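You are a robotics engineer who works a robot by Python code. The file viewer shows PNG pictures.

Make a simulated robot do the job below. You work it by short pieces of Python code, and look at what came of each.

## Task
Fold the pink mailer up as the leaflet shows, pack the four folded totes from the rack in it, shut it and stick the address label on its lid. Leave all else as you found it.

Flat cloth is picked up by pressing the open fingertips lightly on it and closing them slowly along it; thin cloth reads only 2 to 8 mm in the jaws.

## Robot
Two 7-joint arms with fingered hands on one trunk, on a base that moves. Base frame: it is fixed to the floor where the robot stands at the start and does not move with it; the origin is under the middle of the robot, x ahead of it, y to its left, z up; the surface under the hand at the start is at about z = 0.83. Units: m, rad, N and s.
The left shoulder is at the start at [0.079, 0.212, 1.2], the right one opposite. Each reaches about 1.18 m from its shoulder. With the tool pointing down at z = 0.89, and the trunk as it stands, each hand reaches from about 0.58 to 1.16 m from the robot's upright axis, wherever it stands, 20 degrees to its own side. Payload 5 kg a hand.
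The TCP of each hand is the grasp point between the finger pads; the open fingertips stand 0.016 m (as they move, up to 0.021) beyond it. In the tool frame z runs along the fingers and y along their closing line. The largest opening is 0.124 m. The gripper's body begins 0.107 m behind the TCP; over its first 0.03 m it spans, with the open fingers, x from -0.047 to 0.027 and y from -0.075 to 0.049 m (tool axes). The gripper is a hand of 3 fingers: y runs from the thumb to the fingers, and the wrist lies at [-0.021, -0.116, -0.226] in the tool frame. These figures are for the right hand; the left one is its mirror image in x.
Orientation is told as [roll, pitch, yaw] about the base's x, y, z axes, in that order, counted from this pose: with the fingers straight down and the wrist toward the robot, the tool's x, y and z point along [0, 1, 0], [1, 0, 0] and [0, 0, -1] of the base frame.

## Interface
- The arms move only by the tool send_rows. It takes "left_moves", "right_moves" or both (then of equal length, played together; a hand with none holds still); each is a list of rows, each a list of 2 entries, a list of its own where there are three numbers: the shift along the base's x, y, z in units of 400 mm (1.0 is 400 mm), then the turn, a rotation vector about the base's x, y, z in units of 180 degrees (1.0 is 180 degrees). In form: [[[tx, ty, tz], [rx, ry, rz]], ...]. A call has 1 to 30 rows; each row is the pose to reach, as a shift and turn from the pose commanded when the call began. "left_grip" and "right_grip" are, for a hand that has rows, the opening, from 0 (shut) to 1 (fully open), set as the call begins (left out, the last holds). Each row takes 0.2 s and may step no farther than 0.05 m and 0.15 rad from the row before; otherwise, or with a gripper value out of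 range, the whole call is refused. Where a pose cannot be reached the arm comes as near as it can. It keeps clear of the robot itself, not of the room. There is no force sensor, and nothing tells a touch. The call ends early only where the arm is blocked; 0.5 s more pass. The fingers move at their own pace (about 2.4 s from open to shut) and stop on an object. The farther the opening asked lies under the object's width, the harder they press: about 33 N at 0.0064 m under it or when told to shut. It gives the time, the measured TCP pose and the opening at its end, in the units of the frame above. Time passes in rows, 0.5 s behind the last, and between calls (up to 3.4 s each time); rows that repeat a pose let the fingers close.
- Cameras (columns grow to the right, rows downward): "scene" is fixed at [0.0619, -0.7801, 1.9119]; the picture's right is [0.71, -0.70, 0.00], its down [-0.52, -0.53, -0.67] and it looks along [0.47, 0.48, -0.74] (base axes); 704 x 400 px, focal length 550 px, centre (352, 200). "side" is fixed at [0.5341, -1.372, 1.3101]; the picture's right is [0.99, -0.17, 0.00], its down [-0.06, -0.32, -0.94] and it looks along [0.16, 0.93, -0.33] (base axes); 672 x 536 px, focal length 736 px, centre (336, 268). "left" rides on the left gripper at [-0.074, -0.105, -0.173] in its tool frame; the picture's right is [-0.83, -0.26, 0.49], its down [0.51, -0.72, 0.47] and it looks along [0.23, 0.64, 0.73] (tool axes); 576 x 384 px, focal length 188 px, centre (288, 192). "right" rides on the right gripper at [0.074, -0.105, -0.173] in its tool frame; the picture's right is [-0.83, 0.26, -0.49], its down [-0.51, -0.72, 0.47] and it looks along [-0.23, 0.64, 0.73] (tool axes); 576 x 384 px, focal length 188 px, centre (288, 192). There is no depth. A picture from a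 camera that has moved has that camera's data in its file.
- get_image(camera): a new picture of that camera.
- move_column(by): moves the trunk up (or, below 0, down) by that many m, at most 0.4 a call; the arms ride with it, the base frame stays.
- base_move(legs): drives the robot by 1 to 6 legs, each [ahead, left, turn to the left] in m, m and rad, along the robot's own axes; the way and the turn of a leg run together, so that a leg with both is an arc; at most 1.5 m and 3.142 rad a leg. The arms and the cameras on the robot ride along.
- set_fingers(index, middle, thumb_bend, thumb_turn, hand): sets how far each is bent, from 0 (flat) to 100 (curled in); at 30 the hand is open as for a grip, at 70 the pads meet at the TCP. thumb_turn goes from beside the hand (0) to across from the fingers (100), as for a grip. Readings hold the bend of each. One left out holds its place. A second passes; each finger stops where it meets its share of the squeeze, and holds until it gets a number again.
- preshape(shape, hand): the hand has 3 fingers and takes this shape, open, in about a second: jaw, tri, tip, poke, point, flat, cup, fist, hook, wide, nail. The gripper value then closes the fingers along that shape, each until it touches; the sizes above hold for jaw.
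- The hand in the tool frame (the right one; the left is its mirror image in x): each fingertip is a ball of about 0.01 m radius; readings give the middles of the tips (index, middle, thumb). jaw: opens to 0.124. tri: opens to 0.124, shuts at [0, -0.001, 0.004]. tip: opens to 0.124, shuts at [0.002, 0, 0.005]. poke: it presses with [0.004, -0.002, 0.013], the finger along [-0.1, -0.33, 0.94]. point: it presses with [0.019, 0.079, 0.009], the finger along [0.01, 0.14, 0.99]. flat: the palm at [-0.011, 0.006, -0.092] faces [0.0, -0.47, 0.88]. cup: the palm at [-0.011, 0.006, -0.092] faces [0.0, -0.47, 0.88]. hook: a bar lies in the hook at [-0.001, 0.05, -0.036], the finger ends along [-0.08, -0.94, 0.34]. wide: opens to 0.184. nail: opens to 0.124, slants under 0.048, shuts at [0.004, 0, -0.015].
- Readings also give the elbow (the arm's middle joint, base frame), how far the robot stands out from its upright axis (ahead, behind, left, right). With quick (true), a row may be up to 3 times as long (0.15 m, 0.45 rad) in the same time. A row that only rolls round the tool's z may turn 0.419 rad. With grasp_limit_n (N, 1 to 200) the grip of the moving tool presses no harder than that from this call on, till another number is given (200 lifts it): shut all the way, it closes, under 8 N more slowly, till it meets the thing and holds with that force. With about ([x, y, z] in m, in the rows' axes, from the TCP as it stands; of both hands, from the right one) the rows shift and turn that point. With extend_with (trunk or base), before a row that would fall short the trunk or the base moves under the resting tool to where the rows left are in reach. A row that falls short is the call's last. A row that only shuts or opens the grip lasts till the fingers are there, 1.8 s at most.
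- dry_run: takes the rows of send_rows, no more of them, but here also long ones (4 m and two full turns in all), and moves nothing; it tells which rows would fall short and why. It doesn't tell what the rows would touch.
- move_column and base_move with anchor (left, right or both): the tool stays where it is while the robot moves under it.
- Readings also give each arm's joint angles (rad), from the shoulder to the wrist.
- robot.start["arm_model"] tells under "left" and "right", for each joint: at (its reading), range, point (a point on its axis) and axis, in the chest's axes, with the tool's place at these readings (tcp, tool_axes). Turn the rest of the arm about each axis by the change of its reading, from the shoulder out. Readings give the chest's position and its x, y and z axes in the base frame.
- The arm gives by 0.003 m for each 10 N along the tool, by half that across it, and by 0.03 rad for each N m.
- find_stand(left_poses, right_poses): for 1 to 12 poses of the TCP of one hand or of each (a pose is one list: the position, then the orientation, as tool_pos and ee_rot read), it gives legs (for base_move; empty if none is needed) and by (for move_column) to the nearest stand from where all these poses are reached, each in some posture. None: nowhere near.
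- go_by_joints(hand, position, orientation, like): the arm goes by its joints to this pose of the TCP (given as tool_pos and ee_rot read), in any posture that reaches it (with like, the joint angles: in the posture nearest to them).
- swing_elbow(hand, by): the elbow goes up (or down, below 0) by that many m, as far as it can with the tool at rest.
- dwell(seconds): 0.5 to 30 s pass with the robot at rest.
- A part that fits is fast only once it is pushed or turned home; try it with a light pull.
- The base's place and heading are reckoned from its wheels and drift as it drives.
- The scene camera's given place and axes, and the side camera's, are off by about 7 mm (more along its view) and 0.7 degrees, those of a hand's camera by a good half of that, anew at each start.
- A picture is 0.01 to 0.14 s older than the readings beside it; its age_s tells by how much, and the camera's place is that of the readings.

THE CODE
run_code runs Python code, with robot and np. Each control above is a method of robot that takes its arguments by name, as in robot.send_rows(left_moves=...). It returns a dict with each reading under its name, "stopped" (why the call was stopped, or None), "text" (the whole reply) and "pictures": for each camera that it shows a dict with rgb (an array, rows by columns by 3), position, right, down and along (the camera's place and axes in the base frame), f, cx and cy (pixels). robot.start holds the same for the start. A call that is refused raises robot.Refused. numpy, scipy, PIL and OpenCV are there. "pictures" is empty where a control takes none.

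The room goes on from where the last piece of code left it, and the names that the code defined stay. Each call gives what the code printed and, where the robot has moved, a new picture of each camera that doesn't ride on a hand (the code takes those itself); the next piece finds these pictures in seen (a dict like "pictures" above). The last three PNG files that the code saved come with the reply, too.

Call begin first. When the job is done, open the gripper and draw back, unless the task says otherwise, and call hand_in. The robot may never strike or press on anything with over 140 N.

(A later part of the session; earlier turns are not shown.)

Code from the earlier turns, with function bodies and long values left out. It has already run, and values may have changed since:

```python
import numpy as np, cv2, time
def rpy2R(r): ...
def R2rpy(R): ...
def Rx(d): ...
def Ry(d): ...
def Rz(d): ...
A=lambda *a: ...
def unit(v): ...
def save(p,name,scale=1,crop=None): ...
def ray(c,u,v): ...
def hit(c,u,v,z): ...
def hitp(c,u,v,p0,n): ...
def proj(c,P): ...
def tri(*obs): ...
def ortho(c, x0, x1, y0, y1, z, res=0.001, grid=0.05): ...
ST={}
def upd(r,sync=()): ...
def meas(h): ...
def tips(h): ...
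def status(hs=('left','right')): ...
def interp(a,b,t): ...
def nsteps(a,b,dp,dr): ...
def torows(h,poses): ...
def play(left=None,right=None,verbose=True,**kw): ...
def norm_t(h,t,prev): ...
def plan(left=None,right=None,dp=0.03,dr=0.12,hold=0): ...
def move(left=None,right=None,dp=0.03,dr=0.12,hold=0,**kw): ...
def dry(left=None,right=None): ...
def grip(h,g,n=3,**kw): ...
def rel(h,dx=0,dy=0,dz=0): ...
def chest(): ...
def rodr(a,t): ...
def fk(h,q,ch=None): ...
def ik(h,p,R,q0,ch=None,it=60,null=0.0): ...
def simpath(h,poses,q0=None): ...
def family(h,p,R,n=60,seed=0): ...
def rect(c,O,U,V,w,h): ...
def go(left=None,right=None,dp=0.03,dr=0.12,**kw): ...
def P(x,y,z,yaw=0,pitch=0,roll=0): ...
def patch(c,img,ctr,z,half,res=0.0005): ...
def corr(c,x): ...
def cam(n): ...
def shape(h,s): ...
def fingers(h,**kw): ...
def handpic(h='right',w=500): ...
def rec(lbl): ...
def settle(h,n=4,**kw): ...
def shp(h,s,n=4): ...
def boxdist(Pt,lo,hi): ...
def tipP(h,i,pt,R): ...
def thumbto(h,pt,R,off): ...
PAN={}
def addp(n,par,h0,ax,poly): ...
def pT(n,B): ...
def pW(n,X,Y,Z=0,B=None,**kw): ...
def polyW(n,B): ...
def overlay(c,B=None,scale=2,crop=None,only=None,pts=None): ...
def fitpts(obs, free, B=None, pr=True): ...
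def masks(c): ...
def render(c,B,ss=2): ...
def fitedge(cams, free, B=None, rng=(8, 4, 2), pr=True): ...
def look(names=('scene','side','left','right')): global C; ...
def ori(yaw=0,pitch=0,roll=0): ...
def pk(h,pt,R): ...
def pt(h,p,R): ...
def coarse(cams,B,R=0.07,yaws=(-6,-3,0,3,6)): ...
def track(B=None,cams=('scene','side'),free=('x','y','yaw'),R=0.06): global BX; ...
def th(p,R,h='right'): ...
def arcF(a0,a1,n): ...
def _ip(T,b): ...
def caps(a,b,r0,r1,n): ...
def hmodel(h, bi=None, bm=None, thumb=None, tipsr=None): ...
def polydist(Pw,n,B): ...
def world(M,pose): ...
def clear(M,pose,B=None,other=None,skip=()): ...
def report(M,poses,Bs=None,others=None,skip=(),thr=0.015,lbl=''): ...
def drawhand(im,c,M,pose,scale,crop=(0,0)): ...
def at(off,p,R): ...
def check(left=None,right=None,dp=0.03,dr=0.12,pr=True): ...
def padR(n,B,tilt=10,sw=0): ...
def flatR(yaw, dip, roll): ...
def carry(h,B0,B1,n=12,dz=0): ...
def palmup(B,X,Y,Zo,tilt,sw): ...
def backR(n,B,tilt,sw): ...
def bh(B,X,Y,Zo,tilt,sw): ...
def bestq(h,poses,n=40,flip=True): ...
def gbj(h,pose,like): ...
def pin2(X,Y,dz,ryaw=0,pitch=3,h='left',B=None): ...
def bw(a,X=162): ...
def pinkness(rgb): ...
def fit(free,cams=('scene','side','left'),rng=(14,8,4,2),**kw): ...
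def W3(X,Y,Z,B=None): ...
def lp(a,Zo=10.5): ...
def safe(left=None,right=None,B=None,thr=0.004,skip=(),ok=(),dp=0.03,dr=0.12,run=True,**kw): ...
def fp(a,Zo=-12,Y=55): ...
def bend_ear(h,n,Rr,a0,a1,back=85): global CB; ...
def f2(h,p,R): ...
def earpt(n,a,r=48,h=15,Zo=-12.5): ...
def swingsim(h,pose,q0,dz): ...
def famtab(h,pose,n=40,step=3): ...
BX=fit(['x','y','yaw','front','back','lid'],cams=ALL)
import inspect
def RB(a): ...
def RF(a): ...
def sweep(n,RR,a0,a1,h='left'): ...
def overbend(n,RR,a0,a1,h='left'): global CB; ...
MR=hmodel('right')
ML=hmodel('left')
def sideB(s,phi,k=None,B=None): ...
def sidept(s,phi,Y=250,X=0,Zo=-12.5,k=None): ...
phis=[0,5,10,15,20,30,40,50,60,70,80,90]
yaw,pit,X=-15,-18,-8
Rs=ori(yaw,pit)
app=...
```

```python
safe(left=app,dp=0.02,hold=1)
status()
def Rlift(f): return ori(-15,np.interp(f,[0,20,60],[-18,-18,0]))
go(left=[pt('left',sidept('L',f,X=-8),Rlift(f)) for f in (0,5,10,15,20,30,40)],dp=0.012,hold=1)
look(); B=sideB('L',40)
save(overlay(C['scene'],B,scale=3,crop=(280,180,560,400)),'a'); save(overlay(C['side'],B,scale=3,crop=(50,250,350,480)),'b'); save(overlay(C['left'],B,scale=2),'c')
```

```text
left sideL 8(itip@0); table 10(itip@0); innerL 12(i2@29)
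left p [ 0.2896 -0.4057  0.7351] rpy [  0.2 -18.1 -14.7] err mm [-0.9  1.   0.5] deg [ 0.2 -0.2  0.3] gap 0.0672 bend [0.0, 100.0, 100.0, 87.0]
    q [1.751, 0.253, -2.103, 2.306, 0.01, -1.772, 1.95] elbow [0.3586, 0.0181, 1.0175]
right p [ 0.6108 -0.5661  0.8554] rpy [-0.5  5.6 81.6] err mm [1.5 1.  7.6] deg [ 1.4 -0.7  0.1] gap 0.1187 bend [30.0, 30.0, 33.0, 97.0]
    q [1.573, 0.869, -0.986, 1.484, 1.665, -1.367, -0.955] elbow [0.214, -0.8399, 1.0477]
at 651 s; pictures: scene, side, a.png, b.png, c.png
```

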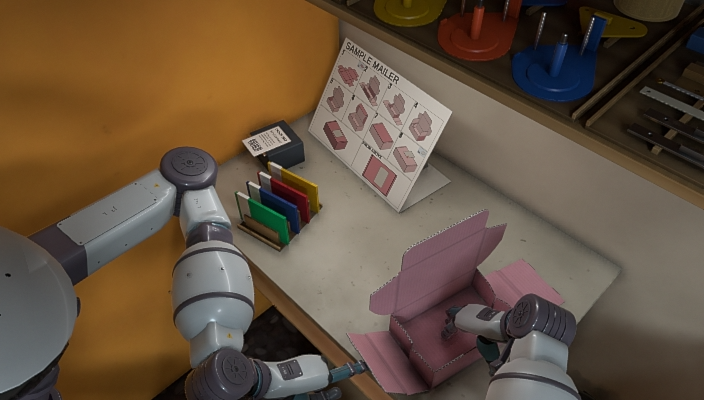

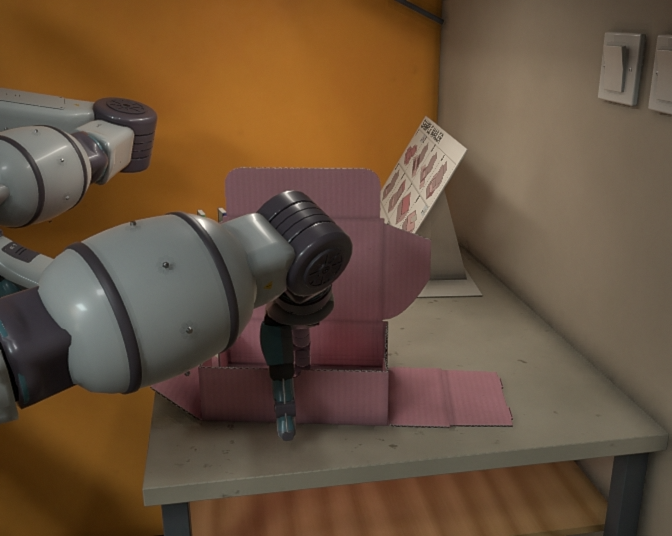

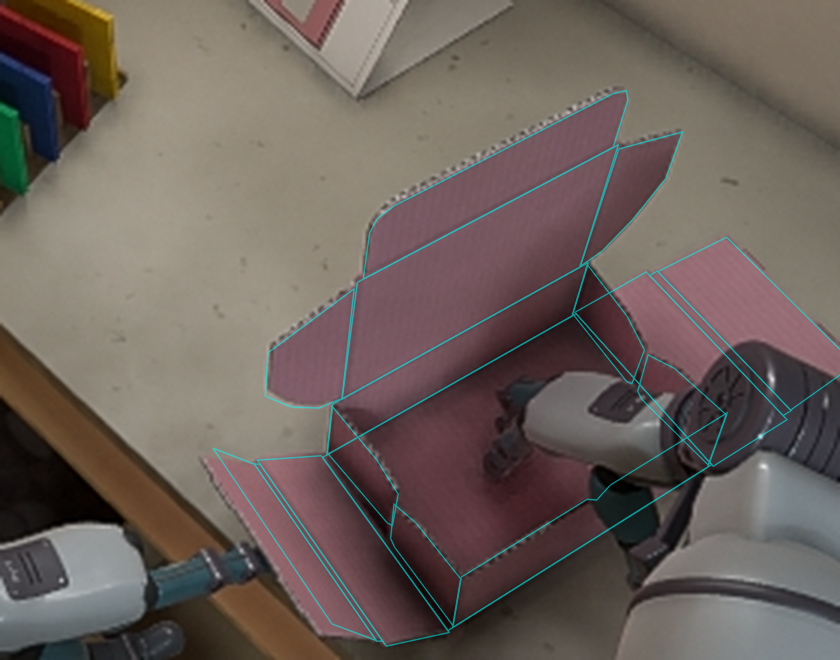

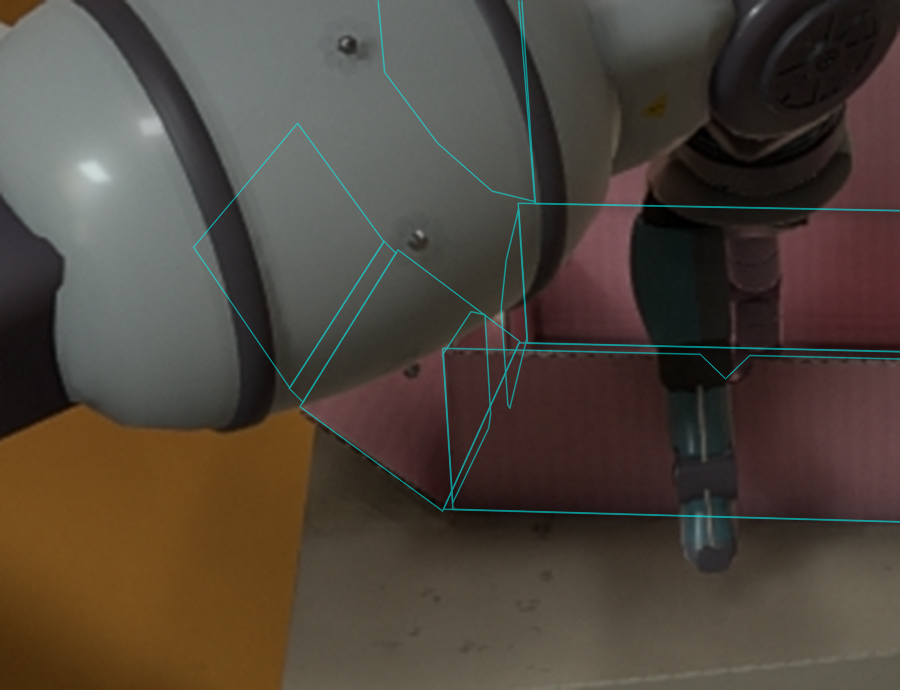

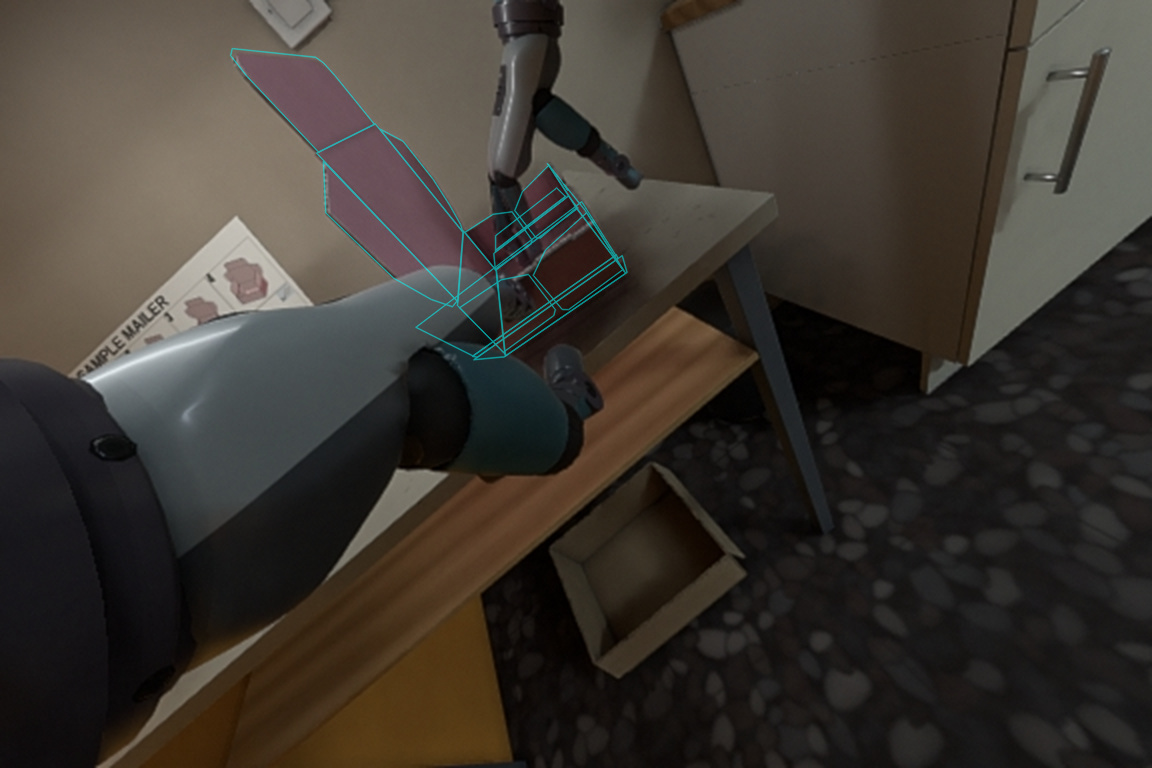

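```python
for n in ('sideL','stripL','innerL','dustL','earBL','back','lid','tuck'): print(n,(PAN[n][3][:,:2]*1000).round(1).tolist())
go(left=[pt('left',sidept('L',f,X=-8,k=7),Rlift(f)) for f in (45,52,58)],dp=0.010,hold=1)
look(); B=sideB('L',58,7)
B=fit(['x','y','yaw','back','lid','sideL','innerL'],cams=('scene','side','left'),**B)
for f in (50,60,65,70,75,80,90):
    b=sideB('L',f,7,B); e=np.array([pW('innerL',PAN['innerL'][3][:,0].max()*1000,Y,0,b) for Y in np.linspace(200,270,8)]); print(f,(polydist(e,'dustL',b)*1000).round(1))
save(overlay(C['scene'],B,scale=6,crop=(340,260,480,400)),'a'); save(C['scene'],'b',6,(340,260,480,400)); save(overlay(C['left'],B,scale=4,crop=(120,0,380,200)),'c')
```

```text
sideL [[-78.0, 119.0], [-78.0, 192.0], [78.0, 192.0], [78.0, 119.0]]
stripL [[-74.0, 192.0], [-74.0, 200.0], [74.0, 200.0], [74.0, 192.0]]
innerL [[-73.5, 200.0], [-70.0, 270.0], [70.0, 270.0], [73.5, 200.0]]
dustL [[151.0, 107.0], [156.0, 127.0], [180.0, 151.0], [215.0, 173.0], [270.0, 173.0], [293.0, 109.0]]
earBL [[79.5, 115.0], [79.5, 183.0], [84.0, 188.0], [132.0, 188.0], [144.0, 164.0], [147.0, 115.0]]
back [[76.5, -115.0], [76.5, 115.0], [150.0, 115.0], [150.0, -115.0]]
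lid [[150.0, -107.0], [150.0, 107.0], [299.0, 107.0], [299.0, -107.0]]
tuck [[299.0, -102.5], [299.0, 102.5], [350.0, 102.5], [362.0, 98.0], [366.5, 86.0], [366.5, -86.0], [362.0, -98.0], [350.0, -102.5]]
{'x': 0.6329, 'y': -0.5005, 'yaw': 76.7574, 'back': 91.2337, 'lid': 0.29, 'sideL': 60.8525, 'innerL': 4.3707} n 613 med 0.39
50 [41.6 38.3 35.2 33.9 32.8 31.7 30.6 29.8]
60 [27.7 22.9 18.  14.7 11.9  9.1  6.3  4. ]
65 [21.1 15.5  9.9  5.3  1.8  0.1 -0.2 -0.4]
70 [14.6  8.4  2.4  0.5  0.3  0.  -0.2 -0.5]
75 [ 8.5  2.   0.8  0.5  0.2 -0.  -0.3 -0.6]
80 [ 3.   1.   0.7  0.5  0.2 -0.1 -0.3 -0.6]
90 [1.2 1.  0.7 0.4 0.2 1.1 3.5 6. ]
at 653 s; pictures: scene, side, a.png, b.png, c.png
```

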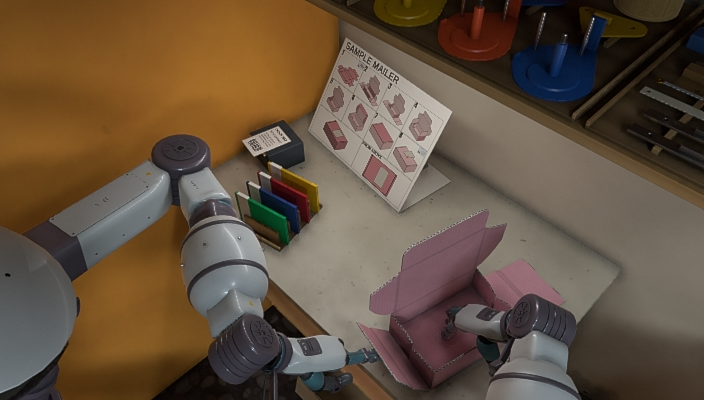

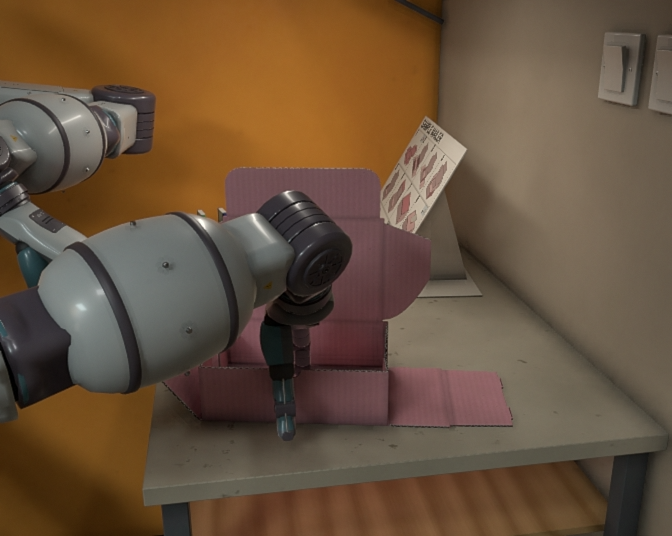

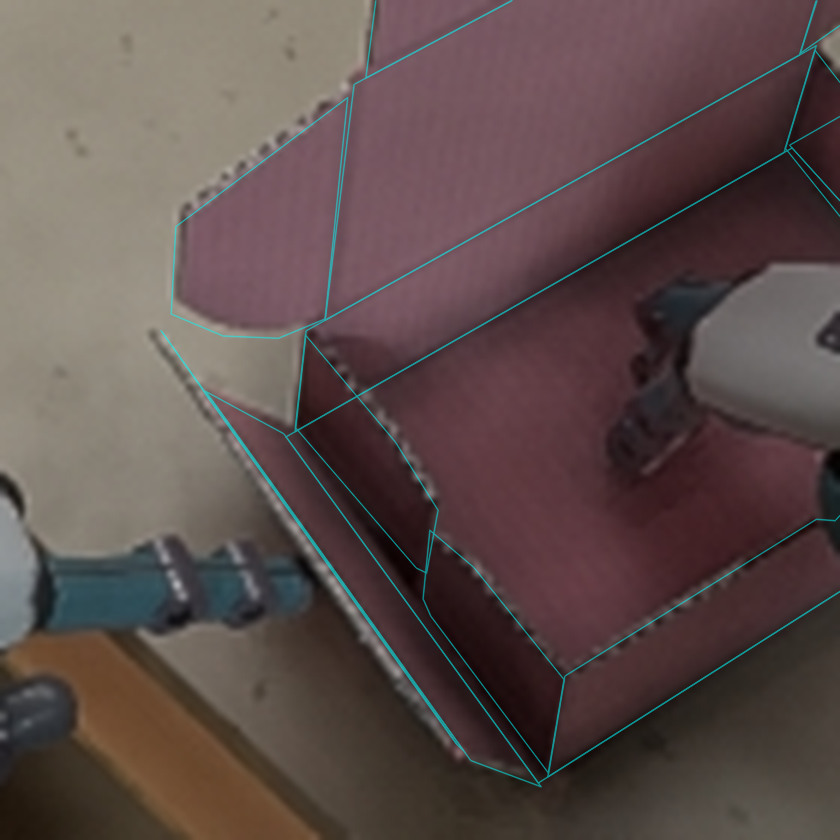

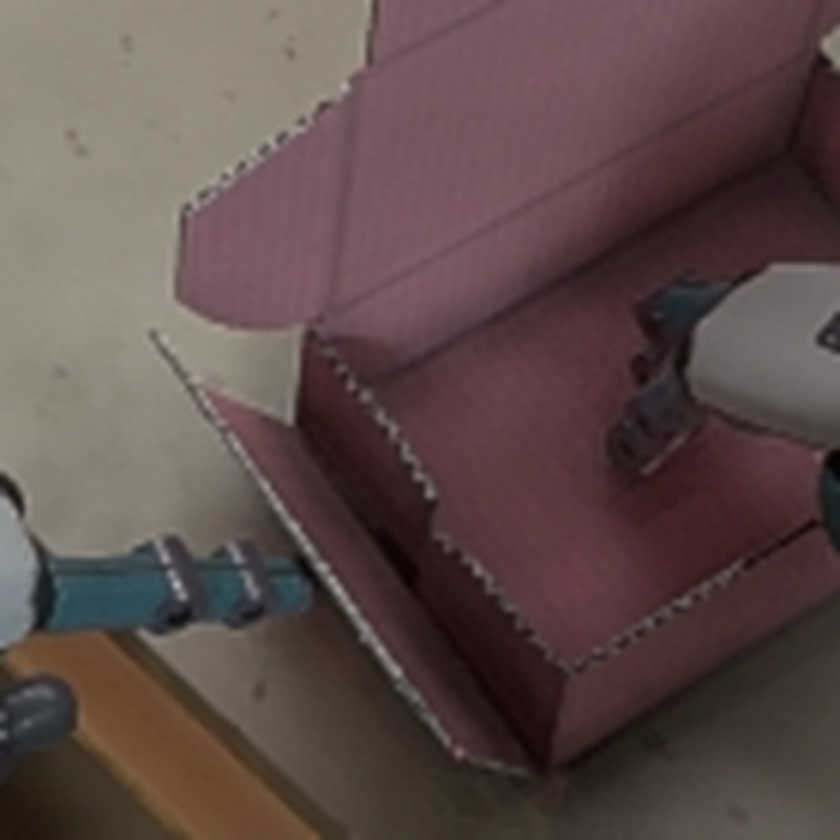

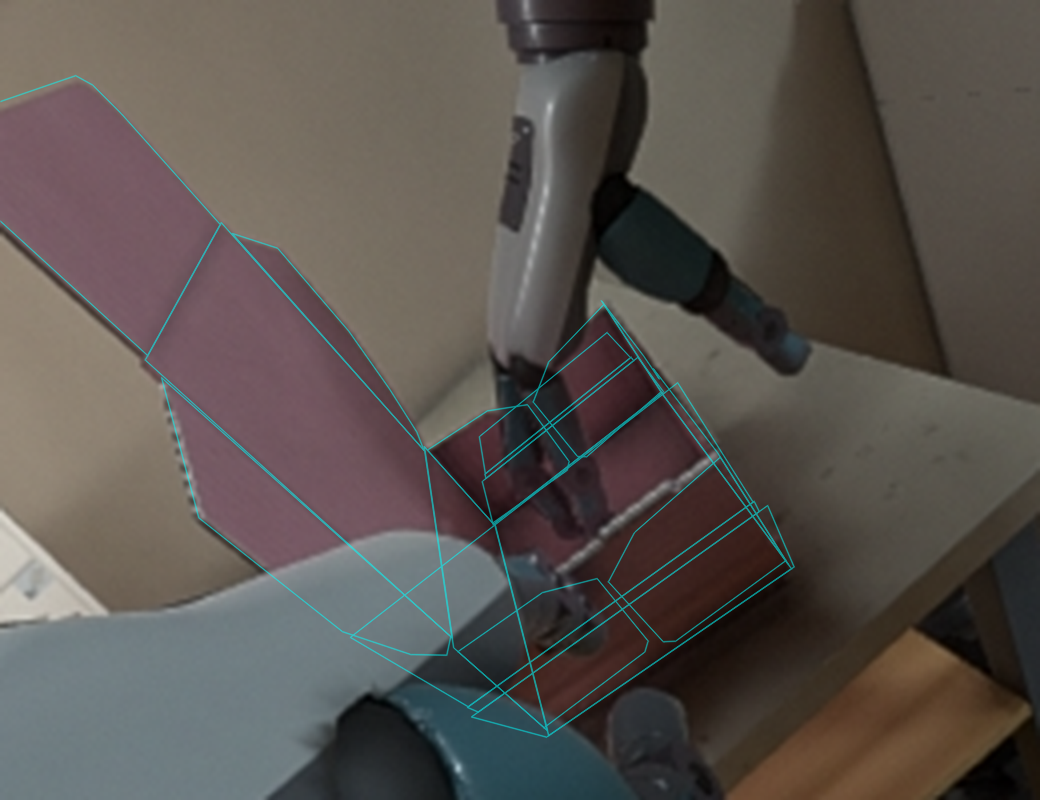

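```python
BX.update({k:B[k] for k in ('x','y','yaw','back','lid')})
go(left=[pt('left',sidept('L',f,X=-8,k=6),Rlift(f)) for f in (62,66,70,75)],dp=0.006,hold=1)
status()
look(); B=sideB('L',75,6)
B=fit(['x','y','yaw','back','lid','sideL','innerL'],cams=('scene','side','left'),**B)
save(overlay(C['scene'],B,scale=6,crop=(340,260,480,400)),'a'); save(C['scene'],'b',6,(340,260,480,400)); save(C['left'],'c',4,(120,0,380,200))
```

```text
left p [ 0.3665 -0.4255  0.9295] rpy [ -0.2  -0.4 -15.1] err mm [-1.9  0.4  1.4] deg [-0.3 -0.3 -0.1] gap 0.0636 bend [4.0, 100.0, 100.0, 87.0]
    q [1.986, 0.332, -1.576, 2.26, 0.808, -1.656, 1.627] elbow [0.3829, 0.0524, 1.1393]
right p [ 0.6109 -0.5654  0.8569] rpy [-0.3  5.4 81.7] err mm [1.6 1.7 9.1] deg [ 1.5 -0.6  0.2] gap 0.1188 bend [30.0, 30.0, 33.0, 97.0]
    q [1.574, 0.869, -0.984, 1.485, 1.667, -1.368, -0.953] elbow [0.2141, -0.8434, 1.047]
{'x': 0.6332, 'y': -0.5005, 'yaw': 76.792, 'back': 89.829, 'lid': 1.7812, 'sideL': 96.4744, 'innerL': -40.4486} n 519 med 0.54
at 655 s; pictures: scene, side, a.png, b.png, c.png
```

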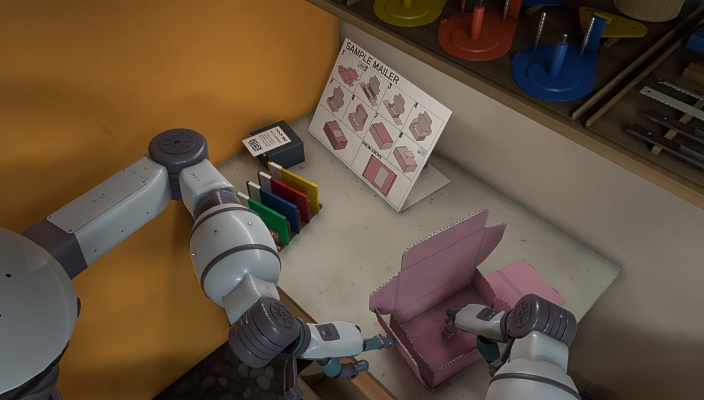

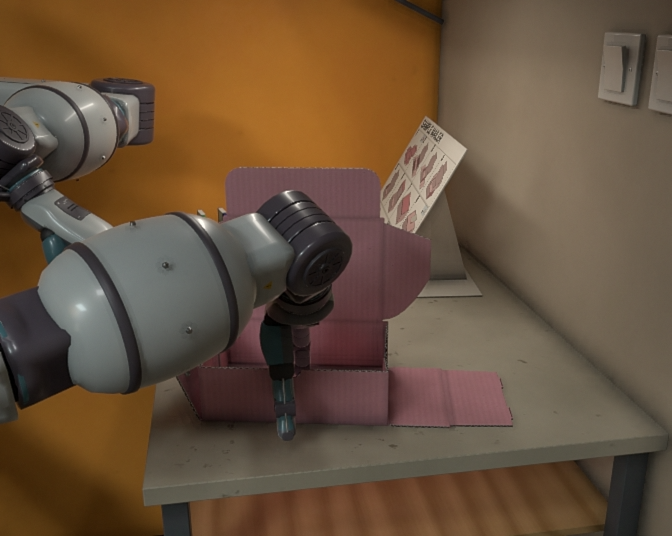

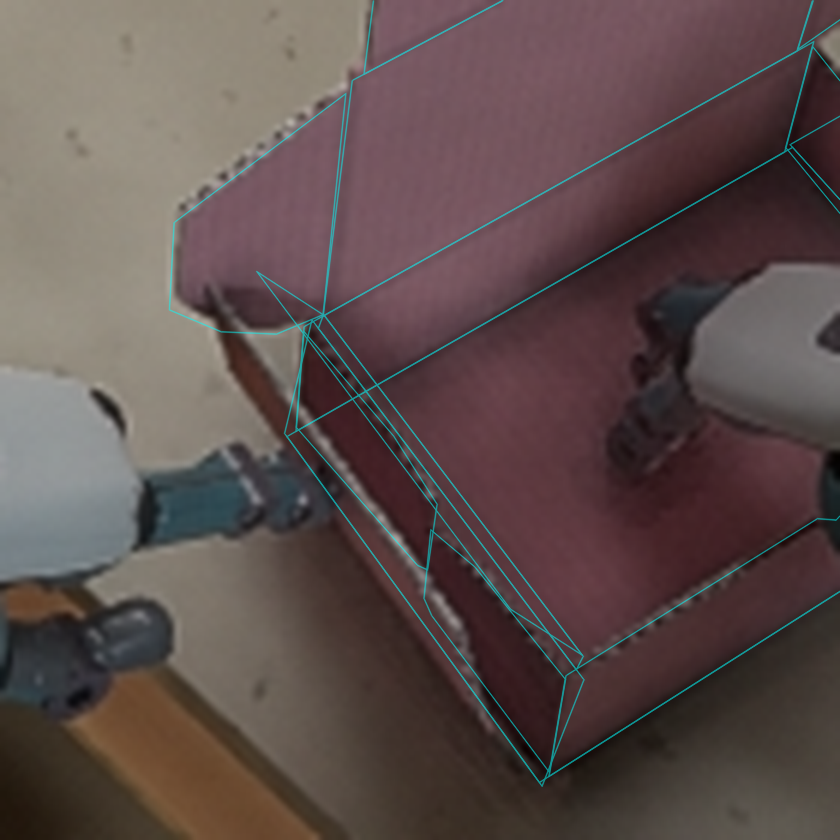

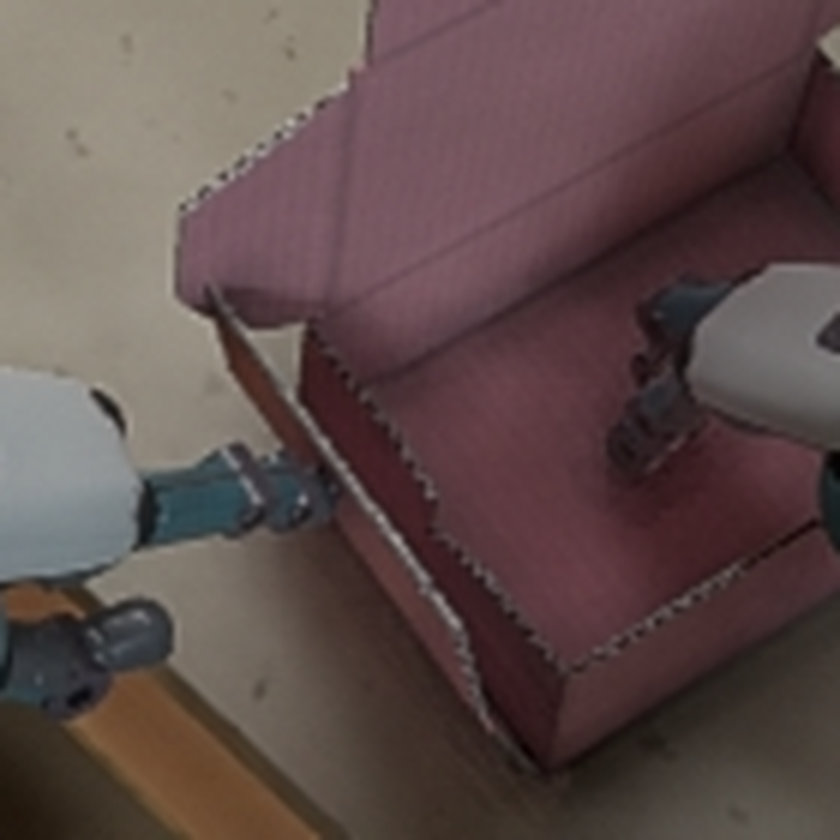

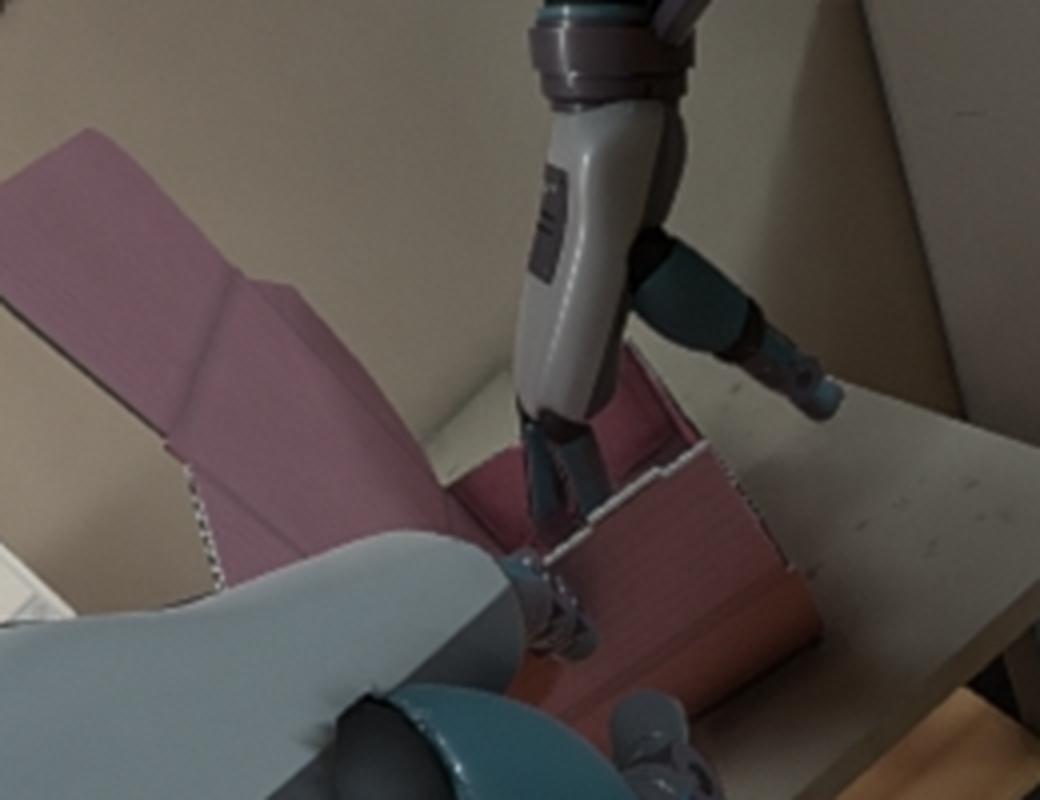

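```python
go(left=[pt('left',sidept('L',f,X=-8,k=k,Y=248),Rlift(f)) for f,k in ((78,8),(82,10),(86,11),(90,12))],dp=0.007,hold=1)
status()
look(); B=sideB('L',88,12)
print(fit(['x','y','yaw'],cams=('scene','side','left'),**B) is None)
save(overlay(C['scene'],B,scale=6,crop=(340,260,480,400)),'a'); save(overlay(C['side'],B,scale=4,crop=(130,300,330,460)),'b'); save(overlay(C['left'],B,scale=4,crop=(120,0,380,200)),'c')
```

```text
left p [ 0.4109 -0.4358  0.9309] rpy [ -0.2  -0.5 -15.1] err mm [-1.3  0.4  0.7] deg [-0.3 -0.5 -0.1] gap 0.0613 bend [7.0, 100.0, 100.0, 87.0]
    q [1.997, 0.33, -1.566, 2.159, 0.819, -1.592, 1.55] elbow [0.3815, 0.0485, 1.1434]
right p [ 0.611  -0.5658  0.8559] rpy [-0.3  5.5 81.7] err mm [1.7 1.3 8.1] deg [ 1.4 -0.6  0.2] gap 0.1187 bend [30.0, 30.0, 33.0, 97.0]
    q [1.576, 0.869, -0.984, 1.487, 1.665, -1.368, -0.951] elbow [0.2141, -0.8391, 1.0421]
{'x': 0.6325, 'y': -0.4999, 'yaw': 76.8432} n 489 med 0.64
False
at 658 s; pictures: scene, side, a.png, b.png, c.png
```

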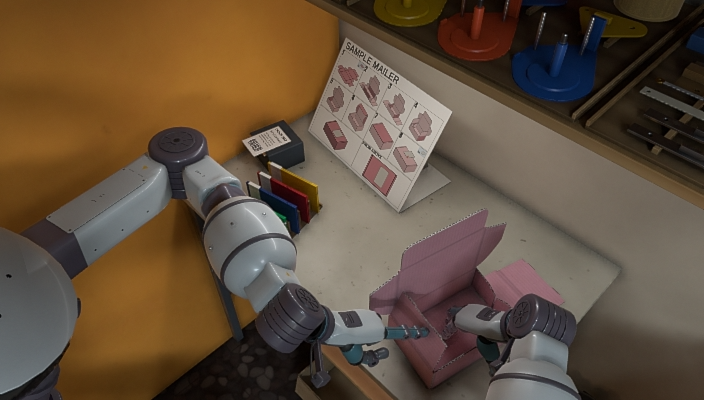

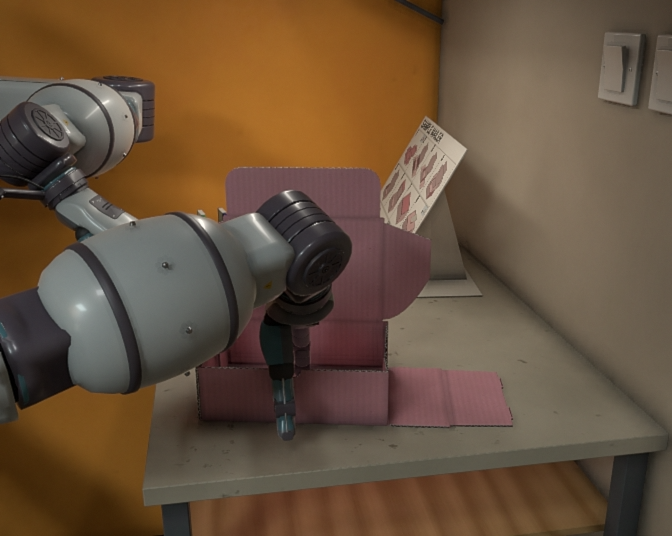

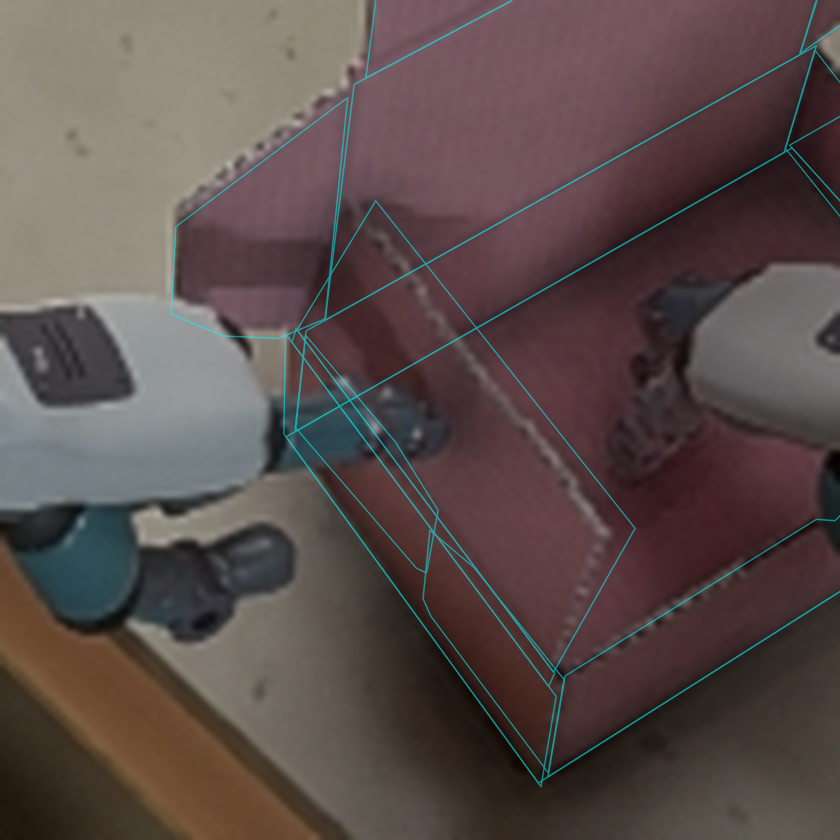

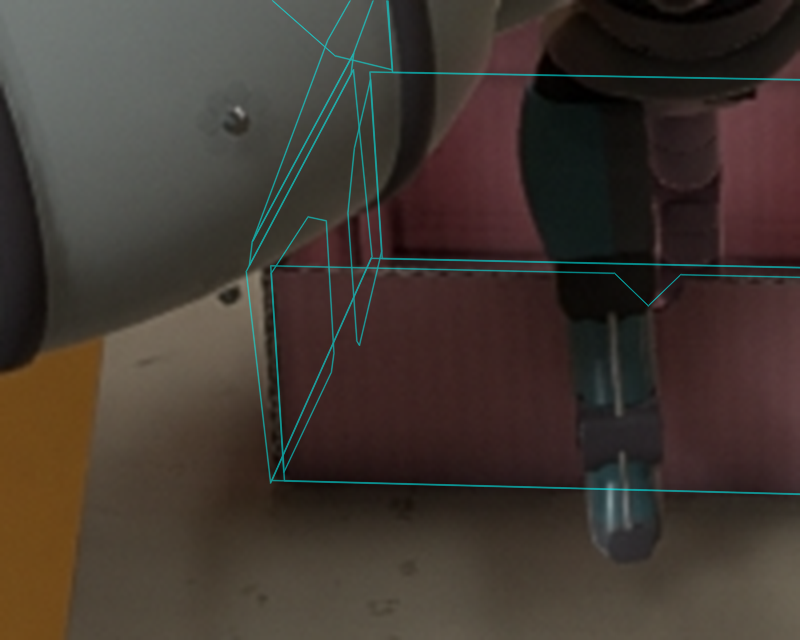

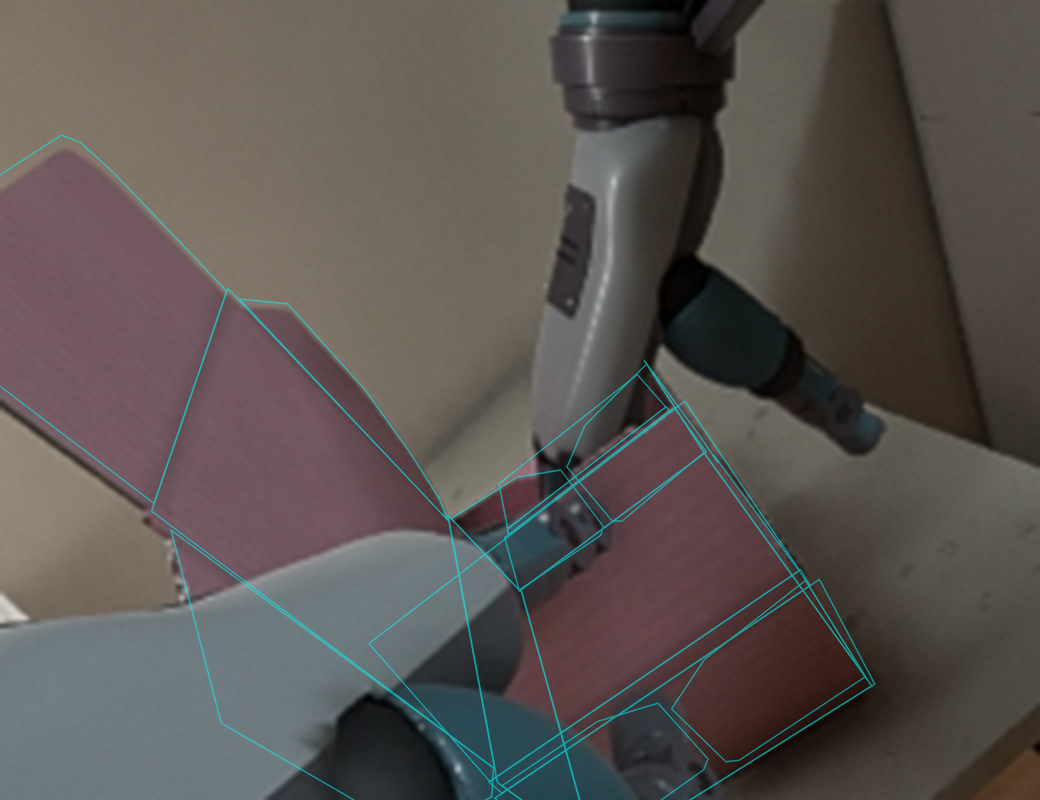

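```python
go(left=[pt('left',sidept('L',f,X=-8,k=k,Y=248),Rlift(f)) for f,k in ((82,9),(72,6),(62,3),(52,0))]+[pt('left',sidept('L',50,X=-8,k=0,Y=255,Zo=-30),ori(-12,4))],dp=0.012,hold=1)
go(left=[pt('left',W3(-8,235,200),ori(-10,6))],dp=0.02,hold=1)
status()
look(); B=sideB('L',57,1)
B=fit(['x','y','yaw','back','lid','sideL'],cams=('scene','side','left'),rng=(8,4,2),**B)
save(overlay(C['scene'],B,scale=6,crop=(340,260,480,400)),'a'); save(overlay(C['side'],B,scale=4,crop=(130,300,330,460)),'b'); save(overlay(C['left'],B,scale=2),'c')
```

```text
left p [ 0.2822 -0.4156  1.016 ] rpy [ -0.2   5.7 -10. ] err mm [-1.3  1.3  2.8] deg [-0.2 -0.3 -0. ] gap 0.0672 bend [0.0, 100.0, 100.0, 87.0]
    q [2.244, 0.265, -1.518, 2.361, 1.215, -1.721, 1.895] elbow [0.388, 0.0187, 1.2615]
right p [ 0.6113 -0.5669  0.8552] rpy [-0.3  5.4 81.2] err mm [2.  0.2 7.4] deg [ 1.6 -0.5 -0.2] gap 0.1186 bend [30.0, 30.0, 33.0, 97.0]
    q [1.576, 0.874, -0.983, 1.489, 1.667, -1.368, -0.949] elbow [0.215, -0.8422, 1.0451]
{'x': 0.6331, 'y': -0.5, 'yaw': 76.7904, 'back': 89.9037, 'lid': 1.4932, 'sideL': 60.8485} n 645 med 0.48
at 666 s; pictures: scene, side, a.png, b.png, c.png
```

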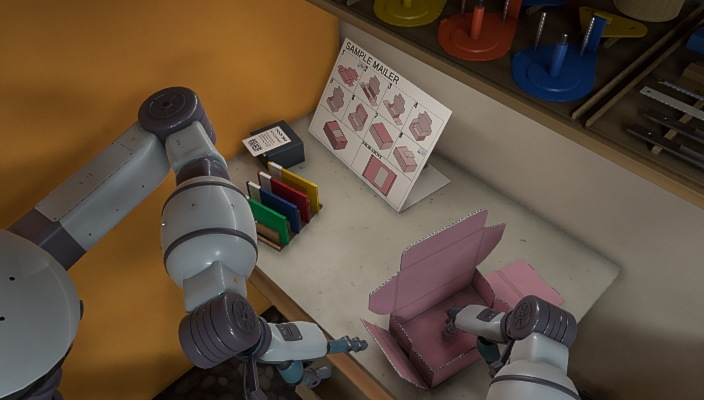

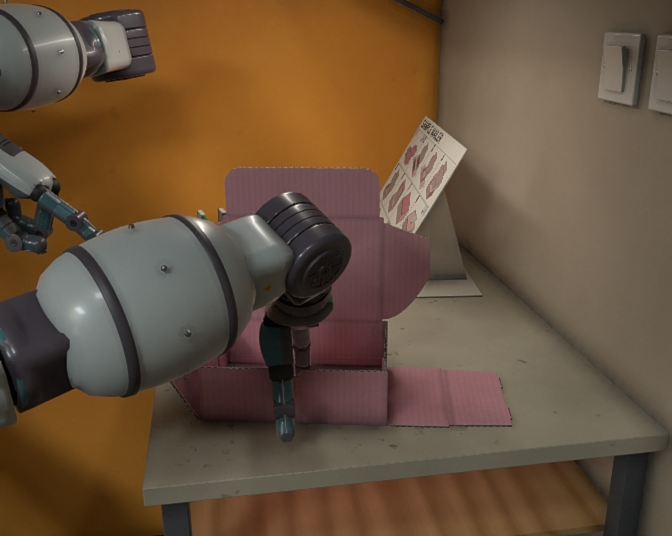

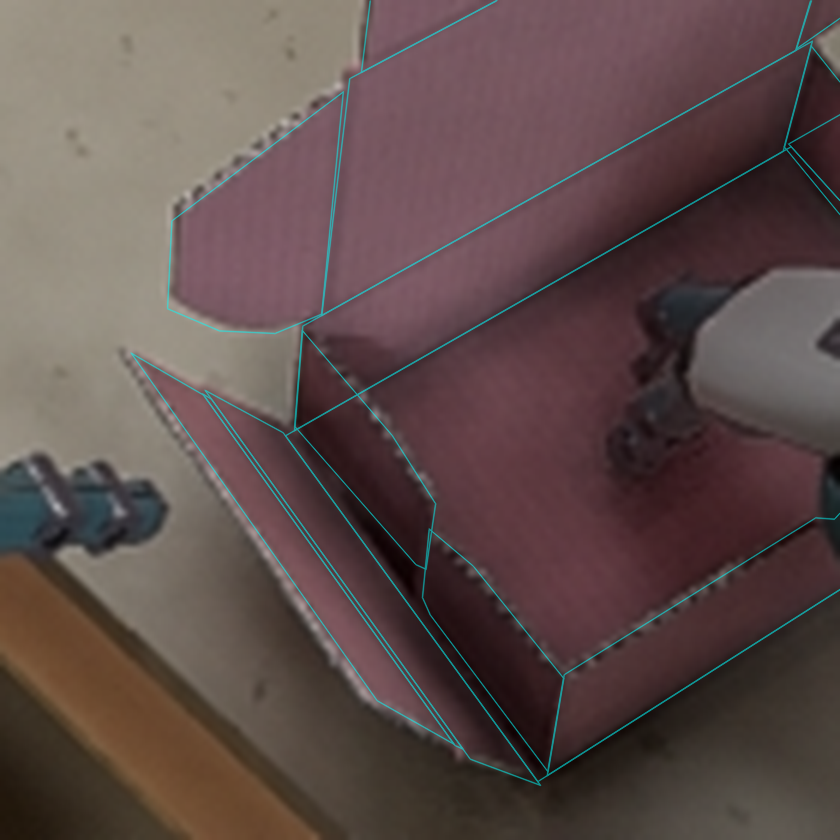

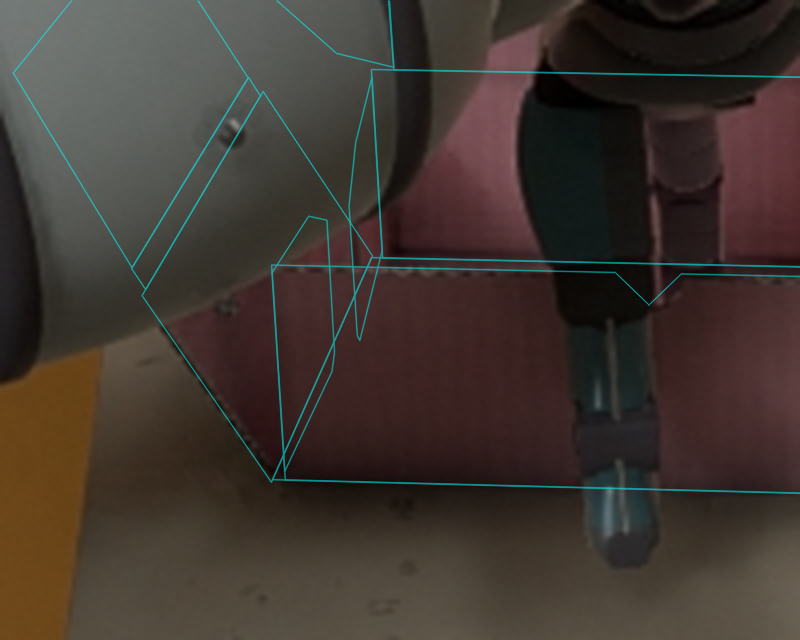

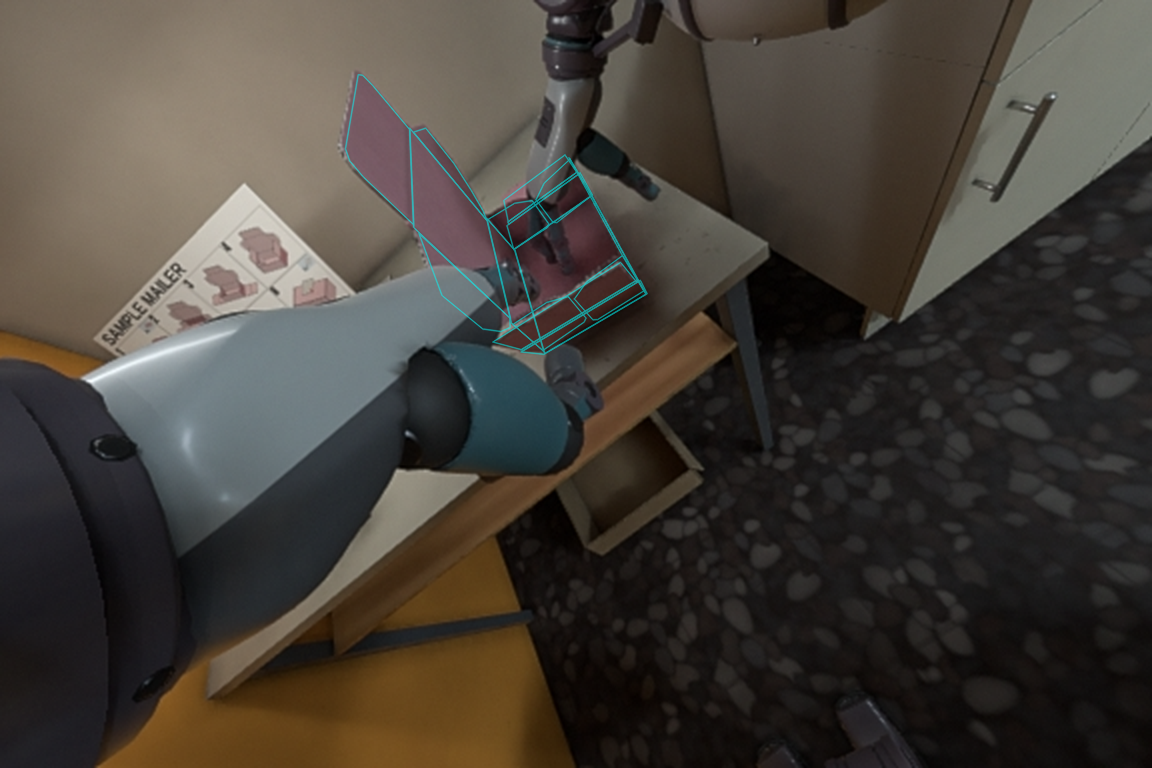

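```python
BX.update({k:B[k] for k in ('x','y','yaw','back','lid','sideL')},stripL=0,innerL=0,front=91)
park=P(0.50,-0.27,1.17,-10,-10,0)
print(check(left=[P(0.33,-0.38,1.13,-10,0,0),park]))
B1=dict(BX,x=0.62,y=-0.495,yaw=-30)
def pinchpose(B,Y=-12): return (pW('front',-124,Y,-1,B),ori(B['yaw'],0))
Bs=[{k:BX[k]+(B1[k]-BX[k])*t for k in BX} for t in np.linspace(0,1,13)]
ps=[pinchpose(b) for b in Bs]
print(check(right=ps))
for b,p in zip(Bs,ps):
    c=clear(hmodel('right'),p,b,(ML,park)); pts=np.vstack([polyW(n,b) for n in PAN])
    print(round(b['yaw']),'other %.3f'%c['other'][0],'box x %.2f..%.2f y %.2f..%.2f'%(pts[:,0].min(),pts[:,0].max(),pts[:,1].min(),pts[:,1].max()),'left-box %.3f'%min(v[0] for k,v in clear(ML,park,b).items() if k in PAN))
```

```text
left maxerr 0.0000 qend [ 2.33  0.69 -1.39  2.17  1.11 -1.53  1.3 ] margin [0.59 0.69 1.08 0.16 1.54 0.27 1.14] 
   elbow min [0.3  0.03 1.27] max [0.38 0.21 1.32] wrist end [ 0.35 -0.22  1.37] rack 0.264 table 0.362 shelf 0.185
False
right maxerr 0.0000 qend [ 1.48  0.77 -1.02  2.08  0.55 -1.85  1.47] margin [1.39 1.17 1.54 0.4  1.13 0.16 1.53] 
   elbow min [ 0.13 -0.9   1.  ] max [ 0.23 -0.8   1.06] wrist end [ 0.44 -0.43  1.11] rack 0.312 table 0.160 shelf 0.220
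   counter 0.194
True
77 other 0.303 box x 0.43..0.91 y -0.63..-0.39 left-box 0.132
68 other 0.301 box x 0.43..0.91 y -0.67..-0.36 left-box 0.127
59 other 0.298 box x 0.43..0.90 y -0.70..-0.34 left-box 0.121
50 other 0.296 box x 0.44..0.88 y -0.73..-0.32 left-box 0.116
41 other 0.292 box x 0.45..0.86 y -0.75..-0.31 left-box 0.114
32 other 0.269 box x 0.47..0.83 y -0.76..-0.30 left-box 0.117
23 other 0.246 box x 0.49..0.80 y -0.77..-0.29 left-box 0.123
14 other 0.223 box x 0.51..0.76 y -0.78..-0.29 left-box 0.133
6 other 0.200 box x 0.53..0.72 y -0.77..-0.30 left-box 0.145
-3 other 0.179 box x 0.53..0.71 y -0.77..-0.30 left-box 0.159
-12 other 0.160 box x 0.50..0.73 y -0.77..-0.29 left-box 0.173
-21 other 0.140 box x 0.46..0.76 y -0.77..-0.29 left-box 0.188
-30 other 0.115 box x 0.42..0.78 y -0.76..-0.29 left-box 0.203
at 666 s; pictures: none, as the robot has not moved
```

```python
for park in (P(0.50,-0.31,1.22,-10,-10,0),P(0.52,-0.30,1.22,-5,-5,0)):
    print(check(left=[P(0.33,-0.39,1.13,-10,0,0),park]), 'other %.3f'%min(clear(hmodel('right'),p,b,(ML,park))['other'][0] for b,p in zip(Bs,ps)), clear(ML,park)['shelf'])
```

```text
left maxerr 0.0000 qend [ 2.4   0.59 -1.35  2.09  1.18 -1.58  1.3 ] margin [0.57 0.69 1.08 0.16 1.54 0.27 1.14] 
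   elbow min [0.32 0.03 1.27] max [0.38 0.17 1.32] wrist end [ 0.35 -0.26  1.42] rack 0.263 table 0.362 shelf 0.182
True other 0.126 (np.float64(0.10909565175606438), np.str_('m1'))
left maxerr 0.0000 qend [ 2.4   0.57 -1.36  1.99  1.24 -1.63  1.3 ] margin [0.56 0.69 1.08 0.16 1.54 0.27 1.14] 
   elbow min [0.32 0.03 1.27] max [0.38 0.16 1.32] wrist end [ 0.39 -0.27  1.43] rack 0.263 table 0.362 shelf 0.148
True other 0.140 (np.float64(0.08922864794381405), np.str_('palm'))
at 666 s; pictures: none, as the robot has not moved
```

```python
PARKL=P(0.51,-0.31,1.21,-5,-5,0)
safe(left=[P(0.33,-0.39,1.13,-10,0,0),PARKL])
def unpin(h,dz=0.11):
    move(**{h:rel(h,0,0,0.02)},dp=0.008); go(**{h:rel(h,0,0,dz-0.02)},dp=0.02)
def pinchfront(h,Y=-12):
    pp,Rp=pinchpose(BX,Y)
    safe(**{h:[(pp+A(0,0,0.075),Rp)]},dp=0.02,hold=1)
    grip(h,0.35)
    safe(**{h:[(pp,Rp)]},dp=0.015,hold=1,thr=0.002)
    grip(h,0,grasp_limit_n=22)
def letgo(h,dz=0.075):
    grip(h,0.35,grasp_limit_n=200); go(**{h:rel(h,0,0,dz)},dp=0.02)
unpin('right')
pinchfront('right')
status()
go(right=carry('right',BX,B1,n=18),dp=0.012,dr=0.08,hold=1)
BX.update(B1)
look()
B=fit(['x','y','yaw','front','back'],cams=('scene','side','left'))
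save(overlay(C['scene'],B,scale=2),'a'); save(overlay(C['side'],B,scale=2),'b'); save(overlay(C['left'],B,scale=2),'c')
```

```text
left all clear
right all clear
right all clear
left p [ 0.5122 -0.3112  1.2107] rpy [ 0.  -4.8 -4.7] err mm [ 2.2 -1.2  0.7] deg [0.  0.2 0.3] gap 0.0672 bend [0.0, 100.0, 100.0, 87.0]
    q [2.44, 0.559, -1.429, 2.016, 1.251, -1.593, 1.36] elbow [0.3172, 0.1544, 1.3428]
right p [ 0.6275 -0.5794  0.8793] rpy [ 0.2  0.2 77.2] err mm [ 0.3 -2.1 -0.2] deg [-0.2  0.2  0.4] gap 0.0 bend [70.0, 70.0, 70.0, 100.0]
    q [1.562, 0.881, -0.923, 1.442, 1.724, -1.342, -0.944] elbow [0.2104, -0.8428, 1.0495]
{'x': 0.6241, 'y': -0.4902, 'yaw': -29.154, 'front': 92.5788, 'back': 90.5912} n 500 med 0.43
at 688 s; pictures: scene, side, a.png, b.png, c.png
```

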